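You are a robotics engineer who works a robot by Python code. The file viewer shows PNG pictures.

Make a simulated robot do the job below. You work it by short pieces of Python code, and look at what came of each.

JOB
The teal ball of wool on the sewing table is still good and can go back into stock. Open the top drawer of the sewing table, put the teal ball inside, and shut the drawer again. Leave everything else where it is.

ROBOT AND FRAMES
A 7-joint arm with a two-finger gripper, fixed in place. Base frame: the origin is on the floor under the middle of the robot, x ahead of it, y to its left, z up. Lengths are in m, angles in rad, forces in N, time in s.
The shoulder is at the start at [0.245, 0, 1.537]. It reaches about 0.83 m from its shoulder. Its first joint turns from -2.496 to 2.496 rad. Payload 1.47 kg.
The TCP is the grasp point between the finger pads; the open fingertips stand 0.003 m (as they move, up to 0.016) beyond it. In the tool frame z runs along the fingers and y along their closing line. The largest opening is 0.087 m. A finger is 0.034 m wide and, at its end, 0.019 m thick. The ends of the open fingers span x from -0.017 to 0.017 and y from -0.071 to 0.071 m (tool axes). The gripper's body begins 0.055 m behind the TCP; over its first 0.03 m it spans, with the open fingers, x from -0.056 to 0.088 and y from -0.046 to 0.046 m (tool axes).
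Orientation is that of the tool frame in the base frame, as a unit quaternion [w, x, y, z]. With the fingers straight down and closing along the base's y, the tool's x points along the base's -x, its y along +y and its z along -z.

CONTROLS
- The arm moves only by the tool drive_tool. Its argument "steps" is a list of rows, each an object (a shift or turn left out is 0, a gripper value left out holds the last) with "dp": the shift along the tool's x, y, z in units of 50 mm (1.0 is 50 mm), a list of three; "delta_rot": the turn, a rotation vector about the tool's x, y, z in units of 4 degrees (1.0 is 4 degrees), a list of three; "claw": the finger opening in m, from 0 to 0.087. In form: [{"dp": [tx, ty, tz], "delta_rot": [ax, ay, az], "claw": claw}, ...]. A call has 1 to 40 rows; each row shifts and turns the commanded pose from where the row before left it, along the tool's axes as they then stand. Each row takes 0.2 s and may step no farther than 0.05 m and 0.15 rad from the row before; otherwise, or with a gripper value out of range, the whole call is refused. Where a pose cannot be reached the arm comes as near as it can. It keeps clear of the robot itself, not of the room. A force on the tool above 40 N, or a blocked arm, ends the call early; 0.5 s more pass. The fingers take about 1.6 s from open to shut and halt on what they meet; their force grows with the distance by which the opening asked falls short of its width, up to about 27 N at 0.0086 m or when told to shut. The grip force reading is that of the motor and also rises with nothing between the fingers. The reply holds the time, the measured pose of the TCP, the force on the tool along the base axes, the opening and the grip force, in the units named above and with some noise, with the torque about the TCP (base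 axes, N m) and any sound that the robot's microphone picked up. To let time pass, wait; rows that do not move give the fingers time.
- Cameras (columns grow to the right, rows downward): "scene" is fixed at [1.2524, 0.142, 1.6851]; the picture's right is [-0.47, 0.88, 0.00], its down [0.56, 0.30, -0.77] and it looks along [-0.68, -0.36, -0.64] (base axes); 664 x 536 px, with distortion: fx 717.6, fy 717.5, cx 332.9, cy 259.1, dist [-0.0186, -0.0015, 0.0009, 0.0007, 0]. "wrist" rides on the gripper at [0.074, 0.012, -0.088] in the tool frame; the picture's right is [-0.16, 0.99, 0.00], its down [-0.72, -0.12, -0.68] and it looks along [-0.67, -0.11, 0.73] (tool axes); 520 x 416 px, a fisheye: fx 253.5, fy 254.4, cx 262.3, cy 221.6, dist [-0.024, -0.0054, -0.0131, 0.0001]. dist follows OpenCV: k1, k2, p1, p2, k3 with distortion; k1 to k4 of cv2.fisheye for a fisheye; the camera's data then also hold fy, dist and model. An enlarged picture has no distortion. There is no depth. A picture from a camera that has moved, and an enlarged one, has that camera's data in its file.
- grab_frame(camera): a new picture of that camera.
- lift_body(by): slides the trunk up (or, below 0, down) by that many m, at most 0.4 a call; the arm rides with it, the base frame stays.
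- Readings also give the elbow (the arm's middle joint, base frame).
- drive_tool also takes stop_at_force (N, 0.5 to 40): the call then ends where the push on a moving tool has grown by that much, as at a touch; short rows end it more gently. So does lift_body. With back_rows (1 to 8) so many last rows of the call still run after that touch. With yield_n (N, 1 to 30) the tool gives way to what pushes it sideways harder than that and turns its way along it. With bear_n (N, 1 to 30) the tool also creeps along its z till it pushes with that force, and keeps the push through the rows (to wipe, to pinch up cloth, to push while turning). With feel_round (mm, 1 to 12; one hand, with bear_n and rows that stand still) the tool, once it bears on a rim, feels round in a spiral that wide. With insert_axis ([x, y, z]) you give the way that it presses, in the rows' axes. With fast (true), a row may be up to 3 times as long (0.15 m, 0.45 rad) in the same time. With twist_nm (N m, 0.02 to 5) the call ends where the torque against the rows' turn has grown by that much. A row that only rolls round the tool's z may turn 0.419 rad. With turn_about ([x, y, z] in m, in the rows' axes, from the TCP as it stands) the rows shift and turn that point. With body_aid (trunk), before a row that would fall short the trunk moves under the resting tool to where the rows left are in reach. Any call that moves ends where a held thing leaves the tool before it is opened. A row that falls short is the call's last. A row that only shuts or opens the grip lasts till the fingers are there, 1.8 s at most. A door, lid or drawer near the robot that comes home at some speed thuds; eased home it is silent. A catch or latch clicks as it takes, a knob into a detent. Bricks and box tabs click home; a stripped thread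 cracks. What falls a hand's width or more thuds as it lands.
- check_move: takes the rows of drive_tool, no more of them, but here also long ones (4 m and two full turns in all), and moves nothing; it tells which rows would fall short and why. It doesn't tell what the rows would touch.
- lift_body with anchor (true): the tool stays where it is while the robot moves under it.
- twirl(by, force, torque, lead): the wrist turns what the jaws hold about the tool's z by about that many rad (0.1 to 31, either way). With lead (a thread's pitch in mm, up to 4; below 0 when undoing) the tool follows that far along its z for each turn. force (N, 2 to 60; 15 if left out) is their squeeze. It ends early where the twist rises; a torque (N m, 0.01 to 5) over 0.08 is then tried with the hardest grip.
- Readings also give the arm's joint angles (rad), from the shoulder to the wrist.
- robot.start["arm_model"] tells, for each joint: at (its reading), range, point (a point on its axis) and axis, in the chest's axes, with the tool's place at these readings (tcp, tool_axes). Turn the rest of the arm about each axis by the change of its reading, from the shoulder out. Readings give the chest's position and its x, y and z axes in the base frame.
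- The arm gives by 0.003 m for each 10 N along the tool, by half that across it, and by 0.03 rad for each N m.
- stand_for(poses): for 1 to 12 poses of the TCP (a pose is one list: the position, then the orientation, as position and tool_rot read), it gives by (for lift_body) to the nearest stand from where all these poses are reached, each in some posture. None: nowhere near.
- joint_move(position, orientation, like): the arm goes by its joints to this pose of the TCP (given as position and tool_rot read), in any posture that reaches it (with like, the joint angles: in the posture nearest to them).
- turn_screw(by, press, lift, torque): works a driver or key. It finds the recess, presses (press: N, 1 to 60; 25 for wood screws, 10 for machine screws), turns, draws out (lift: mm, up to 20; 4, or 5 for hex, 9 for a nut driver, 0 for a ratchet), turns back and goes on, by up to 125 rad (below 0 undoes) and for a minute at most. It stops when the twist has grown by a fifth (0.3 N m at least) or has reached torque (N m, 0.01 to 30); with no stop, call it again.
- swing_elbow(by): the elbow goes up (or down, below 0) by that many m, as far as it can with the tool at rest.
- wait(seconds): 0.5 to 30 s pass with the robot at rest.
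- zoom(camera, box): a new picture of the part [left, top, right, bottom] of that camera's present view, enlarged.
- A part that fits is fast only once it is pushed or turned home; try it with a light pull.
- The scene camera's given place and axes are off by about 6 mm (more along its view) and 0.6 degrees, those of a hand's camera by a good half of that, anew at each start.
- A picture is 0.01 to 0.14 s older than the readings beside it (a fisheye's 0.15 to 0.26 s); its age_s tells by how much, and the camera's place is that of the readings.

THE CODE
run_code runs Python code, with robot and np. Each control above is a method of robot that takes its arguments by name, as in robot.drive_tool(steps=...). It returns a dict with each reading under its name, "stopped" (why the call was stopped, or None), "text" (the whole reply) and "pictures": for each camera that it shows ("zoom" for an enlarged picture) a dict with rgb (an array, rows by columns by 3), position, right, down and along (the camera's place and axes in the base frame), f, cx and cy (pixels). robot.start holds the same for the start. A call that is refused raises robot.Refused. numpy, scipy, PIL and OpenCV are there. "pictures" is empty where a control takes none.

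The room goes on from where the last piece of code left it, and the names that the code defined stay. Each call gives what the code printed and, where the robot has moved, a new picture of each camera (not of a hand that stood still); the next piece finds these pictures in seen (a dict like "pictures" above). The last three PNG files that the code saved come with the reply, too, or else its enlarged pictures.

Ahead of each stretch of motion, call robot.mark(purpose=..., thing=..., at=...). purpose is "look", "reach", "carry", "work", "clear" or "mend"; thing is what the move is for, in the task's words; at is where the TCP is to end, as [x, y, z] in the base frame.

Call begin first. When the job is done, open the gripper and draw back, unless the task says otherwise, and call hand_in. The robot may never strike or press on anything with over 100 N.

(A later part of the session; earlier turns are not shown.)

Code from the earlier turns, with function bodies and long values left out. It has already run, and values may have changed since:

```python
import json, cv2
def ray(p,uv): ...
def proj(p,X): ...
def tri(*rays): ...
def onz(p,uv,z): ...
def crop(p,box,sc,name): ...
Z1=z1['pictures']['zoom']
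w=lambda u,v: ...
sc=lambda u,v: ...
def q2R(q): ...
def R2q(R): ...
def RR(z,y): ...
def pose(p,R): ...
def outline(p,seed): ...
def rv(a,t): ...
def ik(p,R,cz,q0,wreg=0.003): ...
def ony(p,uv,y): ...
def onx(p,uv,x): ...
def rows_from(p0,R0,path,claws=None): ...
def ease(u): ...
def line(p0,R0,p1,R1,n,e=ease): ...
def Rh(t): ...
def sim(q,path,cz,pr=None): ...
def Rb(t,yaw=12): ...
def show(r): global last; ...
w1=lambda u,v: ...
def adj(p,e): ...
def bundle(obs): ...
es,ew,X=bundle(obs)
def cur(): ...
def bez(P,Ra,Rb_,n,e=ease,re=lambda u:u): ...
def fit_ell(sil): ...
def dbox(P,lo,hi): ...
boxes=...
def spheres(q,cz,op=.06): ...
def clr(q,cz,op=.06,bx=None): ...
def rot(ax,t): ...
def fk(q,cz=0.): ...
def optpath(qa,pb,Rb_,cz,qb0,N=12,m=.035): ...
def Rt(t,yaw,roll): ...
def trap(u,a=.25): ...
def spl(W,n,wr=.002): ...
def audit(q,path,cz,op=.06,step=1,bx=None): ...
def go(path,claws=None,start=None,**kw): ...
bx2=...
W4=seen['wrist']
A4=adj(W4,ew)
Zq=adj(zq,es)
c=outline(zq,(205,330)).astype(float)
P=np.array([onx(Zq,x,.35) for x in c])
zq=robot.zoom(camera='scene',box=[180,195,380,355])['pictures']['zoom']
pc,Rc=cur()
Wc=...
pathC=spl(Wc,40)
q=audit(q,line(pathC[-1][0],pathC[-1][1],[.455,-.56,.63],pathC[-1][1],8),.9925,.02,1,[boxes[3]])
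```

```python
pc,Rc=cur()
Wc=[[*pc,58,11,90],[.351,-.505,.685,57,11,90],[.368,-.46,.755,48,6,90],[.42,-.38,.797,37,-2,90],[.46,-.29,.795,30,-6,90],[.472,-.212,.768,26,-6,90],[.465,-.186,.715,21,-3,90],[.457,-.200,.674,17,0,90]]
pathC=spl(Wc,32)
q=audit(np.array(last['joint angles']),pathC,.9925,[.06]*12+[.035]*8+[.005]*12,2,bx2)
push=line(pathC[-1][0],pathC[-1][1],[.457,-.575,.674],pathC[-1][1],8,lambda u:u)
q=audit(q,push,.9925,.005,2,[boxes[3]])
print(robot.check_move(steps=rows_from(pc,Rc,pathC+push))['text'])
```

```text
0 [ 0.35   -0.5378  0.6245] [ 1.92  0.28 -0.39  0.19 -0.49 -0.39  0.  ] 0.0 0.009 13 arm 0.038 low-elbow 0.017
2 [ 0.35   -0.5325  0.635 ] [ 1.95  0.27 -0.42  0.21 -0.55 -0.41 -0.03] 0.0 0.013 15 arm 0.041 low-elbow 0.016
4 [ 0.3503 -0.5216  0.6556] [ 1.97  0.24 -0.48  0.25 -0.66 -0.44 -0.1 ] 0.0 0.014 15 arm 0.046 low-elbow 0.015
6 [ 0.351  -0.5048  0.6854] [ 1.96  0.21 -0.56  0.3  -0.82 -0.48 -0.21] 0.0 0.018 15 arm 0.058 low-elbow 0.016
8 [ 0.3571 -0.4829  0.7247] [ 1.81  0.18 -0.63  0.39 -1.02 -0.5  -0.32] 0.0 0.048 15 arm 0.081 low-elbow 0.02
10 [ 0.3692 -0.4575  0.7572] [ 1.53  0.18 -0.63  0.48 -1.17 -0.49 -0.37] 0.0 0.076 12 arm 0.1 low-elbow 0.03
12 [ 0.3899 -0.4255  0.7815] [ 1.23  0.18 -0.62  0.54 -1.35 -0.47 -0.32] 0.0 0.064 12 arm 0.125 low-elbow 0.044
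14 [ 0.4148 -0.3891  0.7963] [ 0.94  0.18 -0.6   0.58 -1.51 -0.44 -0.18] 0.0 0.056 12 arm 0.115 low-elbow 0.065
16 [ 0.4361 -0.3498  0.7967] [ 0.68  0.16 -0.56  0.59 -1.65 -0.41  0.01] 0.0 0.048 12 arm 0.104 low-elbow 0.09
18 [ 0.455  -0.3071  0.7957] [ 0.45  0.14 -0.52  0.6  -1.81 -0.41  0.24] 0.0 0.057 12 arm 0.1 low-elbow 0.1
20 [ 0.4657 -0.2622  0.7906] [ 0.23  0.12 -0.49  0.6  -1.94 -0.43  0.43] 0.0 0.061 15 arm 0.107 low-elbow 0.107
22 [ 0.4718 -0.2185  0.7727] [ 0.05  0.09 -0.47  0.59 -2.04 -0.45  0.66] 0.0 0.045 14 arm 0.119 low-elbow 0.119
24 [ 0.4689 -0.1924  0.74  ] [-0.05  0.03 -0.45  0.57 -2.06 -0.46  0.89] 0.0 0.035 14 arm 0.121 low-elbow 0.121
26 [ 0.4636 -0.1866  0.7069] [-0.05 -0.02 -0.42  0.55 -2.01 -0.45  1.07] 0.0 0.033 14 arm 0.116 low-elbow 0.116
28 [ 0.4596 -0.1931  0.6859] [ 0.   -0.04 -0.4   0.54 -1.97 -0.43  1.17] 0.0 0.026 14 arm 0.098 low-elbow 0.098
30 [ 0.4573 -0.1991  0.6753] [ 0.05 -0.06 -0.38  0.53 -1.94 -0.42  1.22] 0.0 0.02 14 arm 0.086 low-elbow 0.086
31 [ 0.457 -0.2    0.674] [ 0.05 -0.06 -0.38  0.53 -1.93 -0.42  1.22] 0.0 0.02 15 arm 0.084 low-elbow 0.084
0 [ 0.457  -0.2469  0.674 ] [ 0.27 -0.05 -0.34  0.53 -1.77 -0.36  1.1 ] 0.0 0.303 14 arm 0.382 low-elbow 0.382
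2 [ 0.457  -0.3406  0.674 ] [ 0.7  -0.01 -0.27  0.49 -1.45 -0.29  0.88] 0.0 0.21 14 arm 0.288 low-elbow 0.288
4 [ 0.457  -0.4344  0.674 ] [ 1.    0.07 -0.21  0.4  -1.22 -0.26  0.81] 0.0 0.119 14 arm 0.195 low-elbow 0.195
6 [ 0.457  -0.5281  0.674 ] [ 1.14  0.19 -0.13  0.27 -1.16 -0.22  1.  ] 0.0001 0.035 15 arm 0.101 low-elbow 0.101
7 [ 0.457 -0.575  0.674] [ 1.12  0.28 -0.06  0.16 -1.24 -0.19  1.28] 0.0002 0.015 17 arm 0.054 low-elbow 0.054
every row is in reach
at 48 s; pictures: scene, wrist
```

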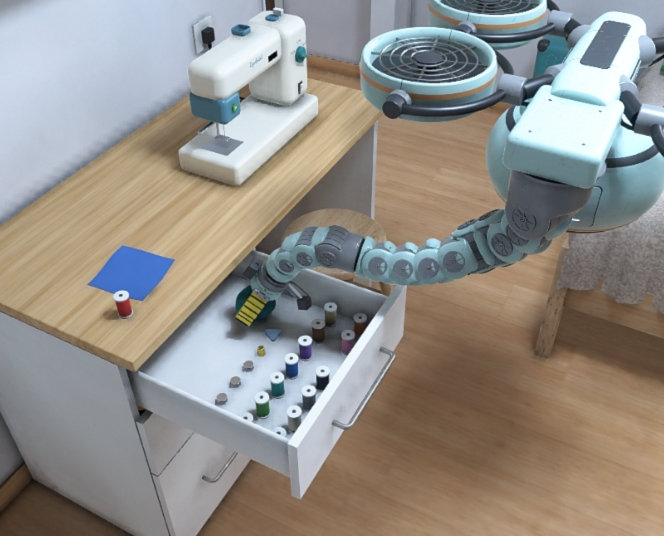

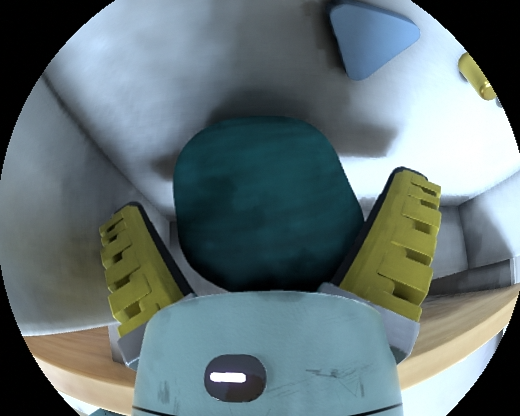

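```python
robot.mark(purpose='reach',thing='front of the top drawer',at=[.457,-.200,.674])
r=go(pathC,[None]*10+[0.0]*22)
zq=robot.zoom(camera='scene',box=[110,215,450,505])['pictures']['zoom']
```

```text
every row is in reach
t: 54.4
position: [0.4566, -0.1995, 0.6752]
tool_rot: [0.42, 0.57, 0.569, -0.418]
contact_force: [-0.6, -0.6, -0.4]
moment: [0.02, 0.02, -0.04]
grip_width: 0.0
finger_force: 17.6
joint angles: [-0.066, -0.058, -0.225, 0.538, -1.696, -0.501, 1.178]
elbow: [0.3122, 0.0625, 0.695]
joints allow a turn about the tool's z of: [1.745, -4.363]
trunk travel left (down, up): [-0.368, 0.872]
chest position: [-0.0006, 0.0007, 0.9919]
chest axes: [[1.0, 0.0, 0.0], [0.0, 1.0, 0.0], [0.0, 0.0, 1.0]]
at 54 s; pictures: scene, wrist, 084_zoom.png
```

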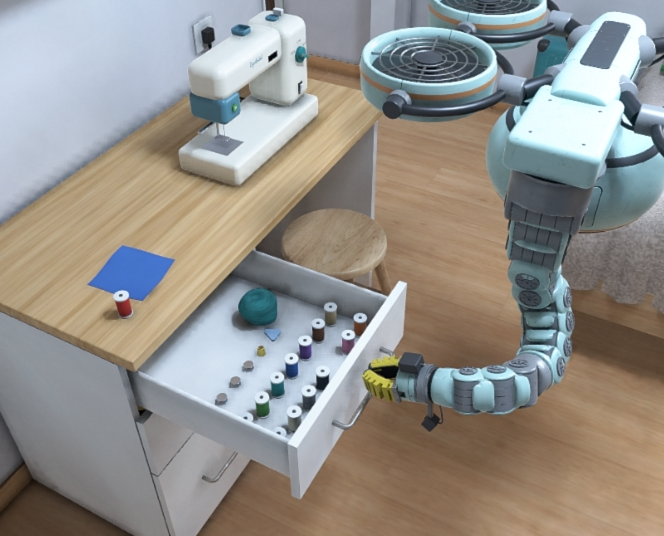

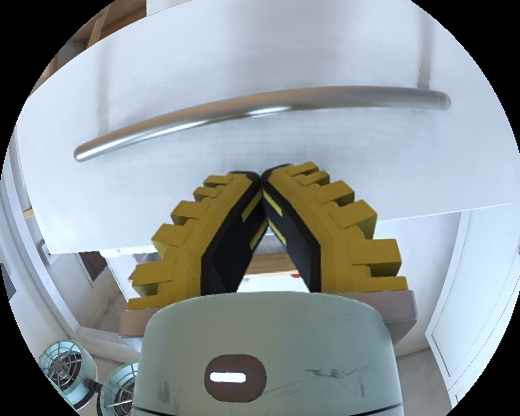

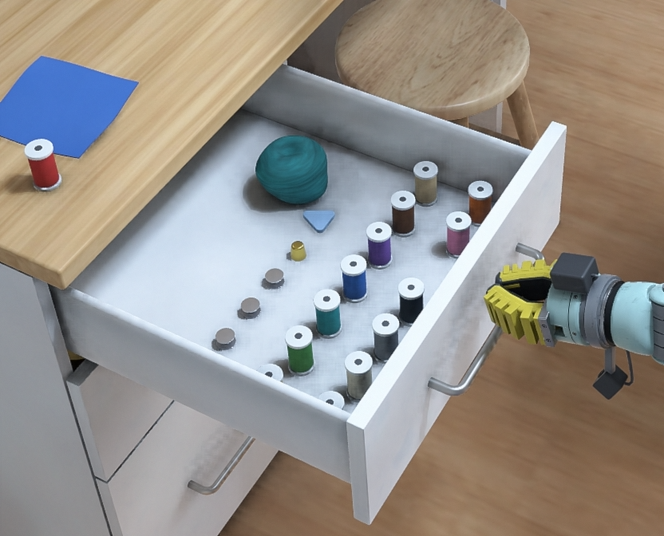

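```python
robot.mark(purpose='work',thing='top drawer',at=[.457,-.568,.674])
pc,Rc=cur()
r=go(line(pc,Rc,[.457,-.545,.674],Rc,34,trap))
if r['stopped'] is None:
    pc,Rc=cur()
    r=go(line(pc,Rc,[.457,-.581,.674],Rc,12,lambda u:u),stop_at_force=8)
zq=robot.zoom(camera='scene',box=[100,200,300,400])['pictures']['zoom']
```

```text
every row is in reach
t: 61.5
position: [0.4569, -0.5431, 0.6747]
tool_rot: [0.42, 0.57, 0.569, -0.418]
contact_force: [0.3, 4.6, -0.2]
moment: [-0.02, 0.01, 0.0]
grip_width: 0.0
finger_force: 21.3
joint angles: [1.002, 0.218, -0.007, 0.243, -1.009, -0.223, 1.072]
elbow: [0.3779, -0.2, 0.734]
joints allow a turn about the tool's z of: [1.92, -5.76]
trunk travel left (down, up): [-0.368, 0.872]
chest position: [-0.0, 0.0011, 0.9932]
chest axes: [[1.0, 0.0, 0.0], [0.0, 1.0, 0.0011], [0.0, -0.0011, 1.0]]
every row is in reach
t: 64.2
position: [0.4564, -0.57, 0.6727]
tool_rot: [0.42, 0.57, 0.568, -0.419]
contact_force: [-0.2, 4.1, 0.9]
moment: [-0.04, -0.04, -0.05]
grip_width: 0.0
finger_force: 21.2
joint angles: [0.967, 0.269, 0.038, 0.173, -1.075, -0.192, 1.236]
elbow: [0.382, -0.2268, 0.7524]
joints allow a turn about the tool's z of: [1.745, -5.76]
trunk travel left (down, up): [-0.368, 0.872]
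chest position: [-0.0, 0.0008, 0.9932]
chest axes: [[1.0, 0.0, -0.0001], [0.0, 1.0, 0.0008], [0.0001, -0.0008, 1.0]]
heard: click
stopped in row 11: the force on the tool changed by as much as was asked; the commanded pose now lies on the row's line, as far along as the tool got
at 64 s; pictures: scene, wrist, 090_zoom.png
```

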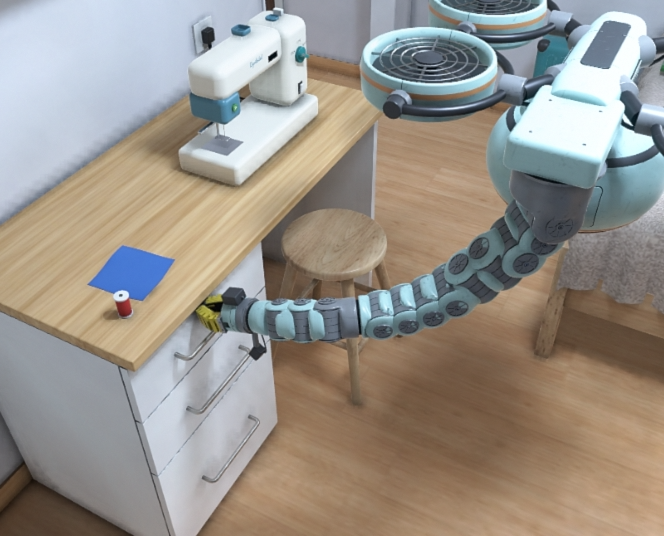

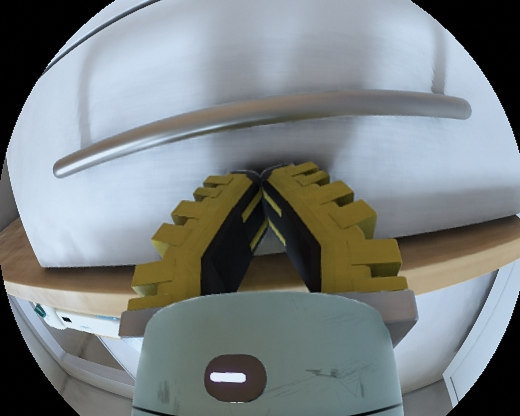

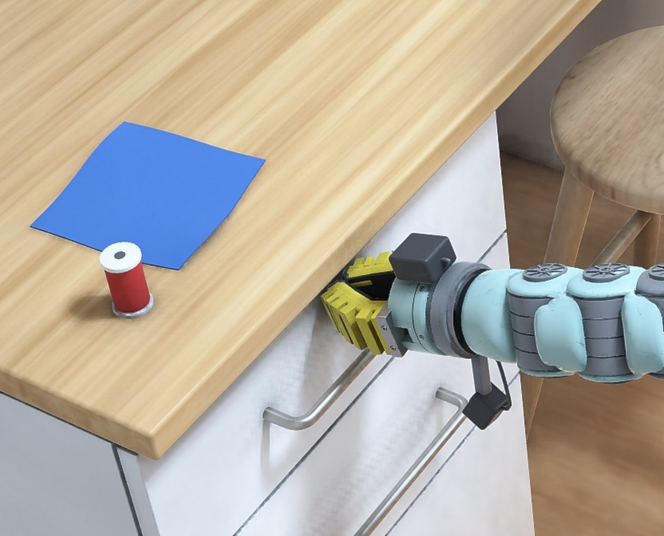

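```python
robot.mark(purpose='clear',thing='top drawer',at=[.457,-.42,.685])
pc,Rc=cur()
r=go(line(pc,Rc,[.457,-.42,.685],Rc,12),[None]*3+[.087]*9)
zq=robot.zoom(camera='scene',box=[100,200,300,400])['pictures']['zoom']
a=cv2.cvtColor(Z1['rgb'],cv2.COLOR_RGB2GRAY).astype(np.float32)[230:450,250:470];b=cv2.cvtColor(zq['rgb'],cv2.COLOR_RGB2GRAY).astype(np.float32)[230:450,250:470]
print('handle shift px',cv2.phaseCorrelate(a,b))
```

```text
every row is in reach
t: 67.0
position: [0.4554, -0.4202, 0.685]
tool_rot: [0.418, 0.57, 0.57, -0.418]
contact_force: [-0.2, 0.5, 0.5]
moment: [-0.02, -0.02, 0.01]
grip_width: 0.0868
finger_force: 0.0
joint angles: [0.82, 0.061, -0.086, 0.443, -1.03, -0.326, 0.819]
elbow: [0.3622, -0.0912, 0.6998]
joints allow a turn about the tool's z of: [2.269, -4.538]
trunk travel left (down, up): [-0.368, 0.872]
chest position: [0.0001, -0.0003, 0.9935]
chest axes: [[1.0, 0.0, -0.0001], [0.0, 1.0, -0.0001], [0.0001, 0.0001, 1.0]]
handle shift px ((0.4900586716752713, 0.5021253447439307), 0.8899595824630172)
at 67 s; pictures: scene, wrist, 094_zoom.png
```

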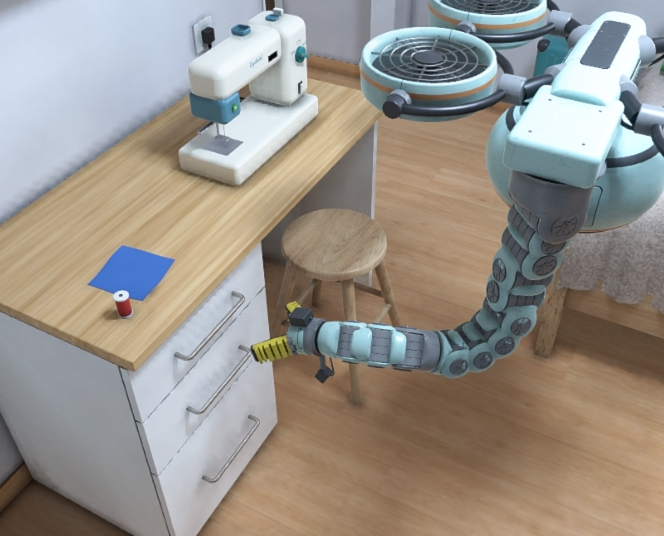

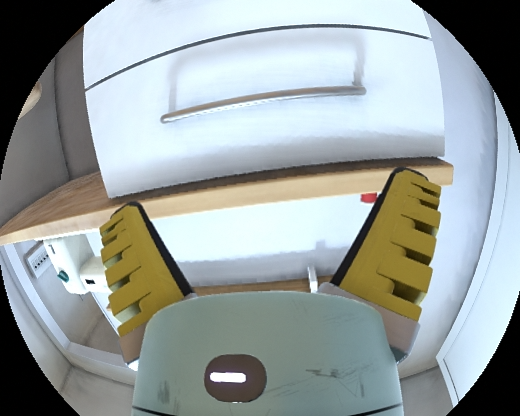

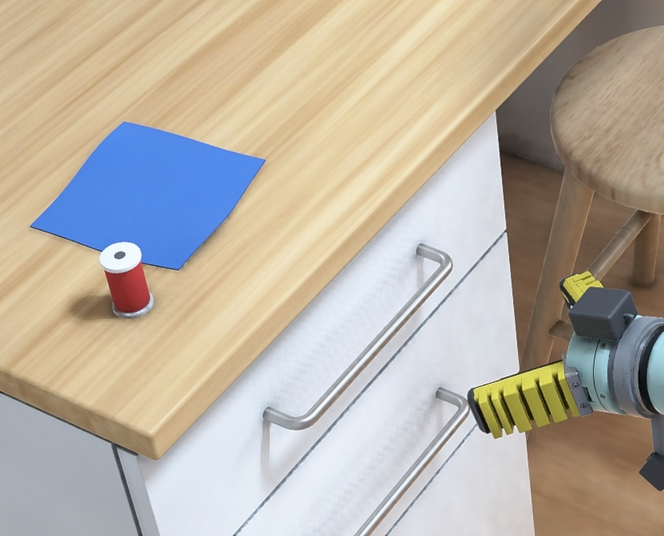

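Request:
hand_in()

```text
Handed in.
```

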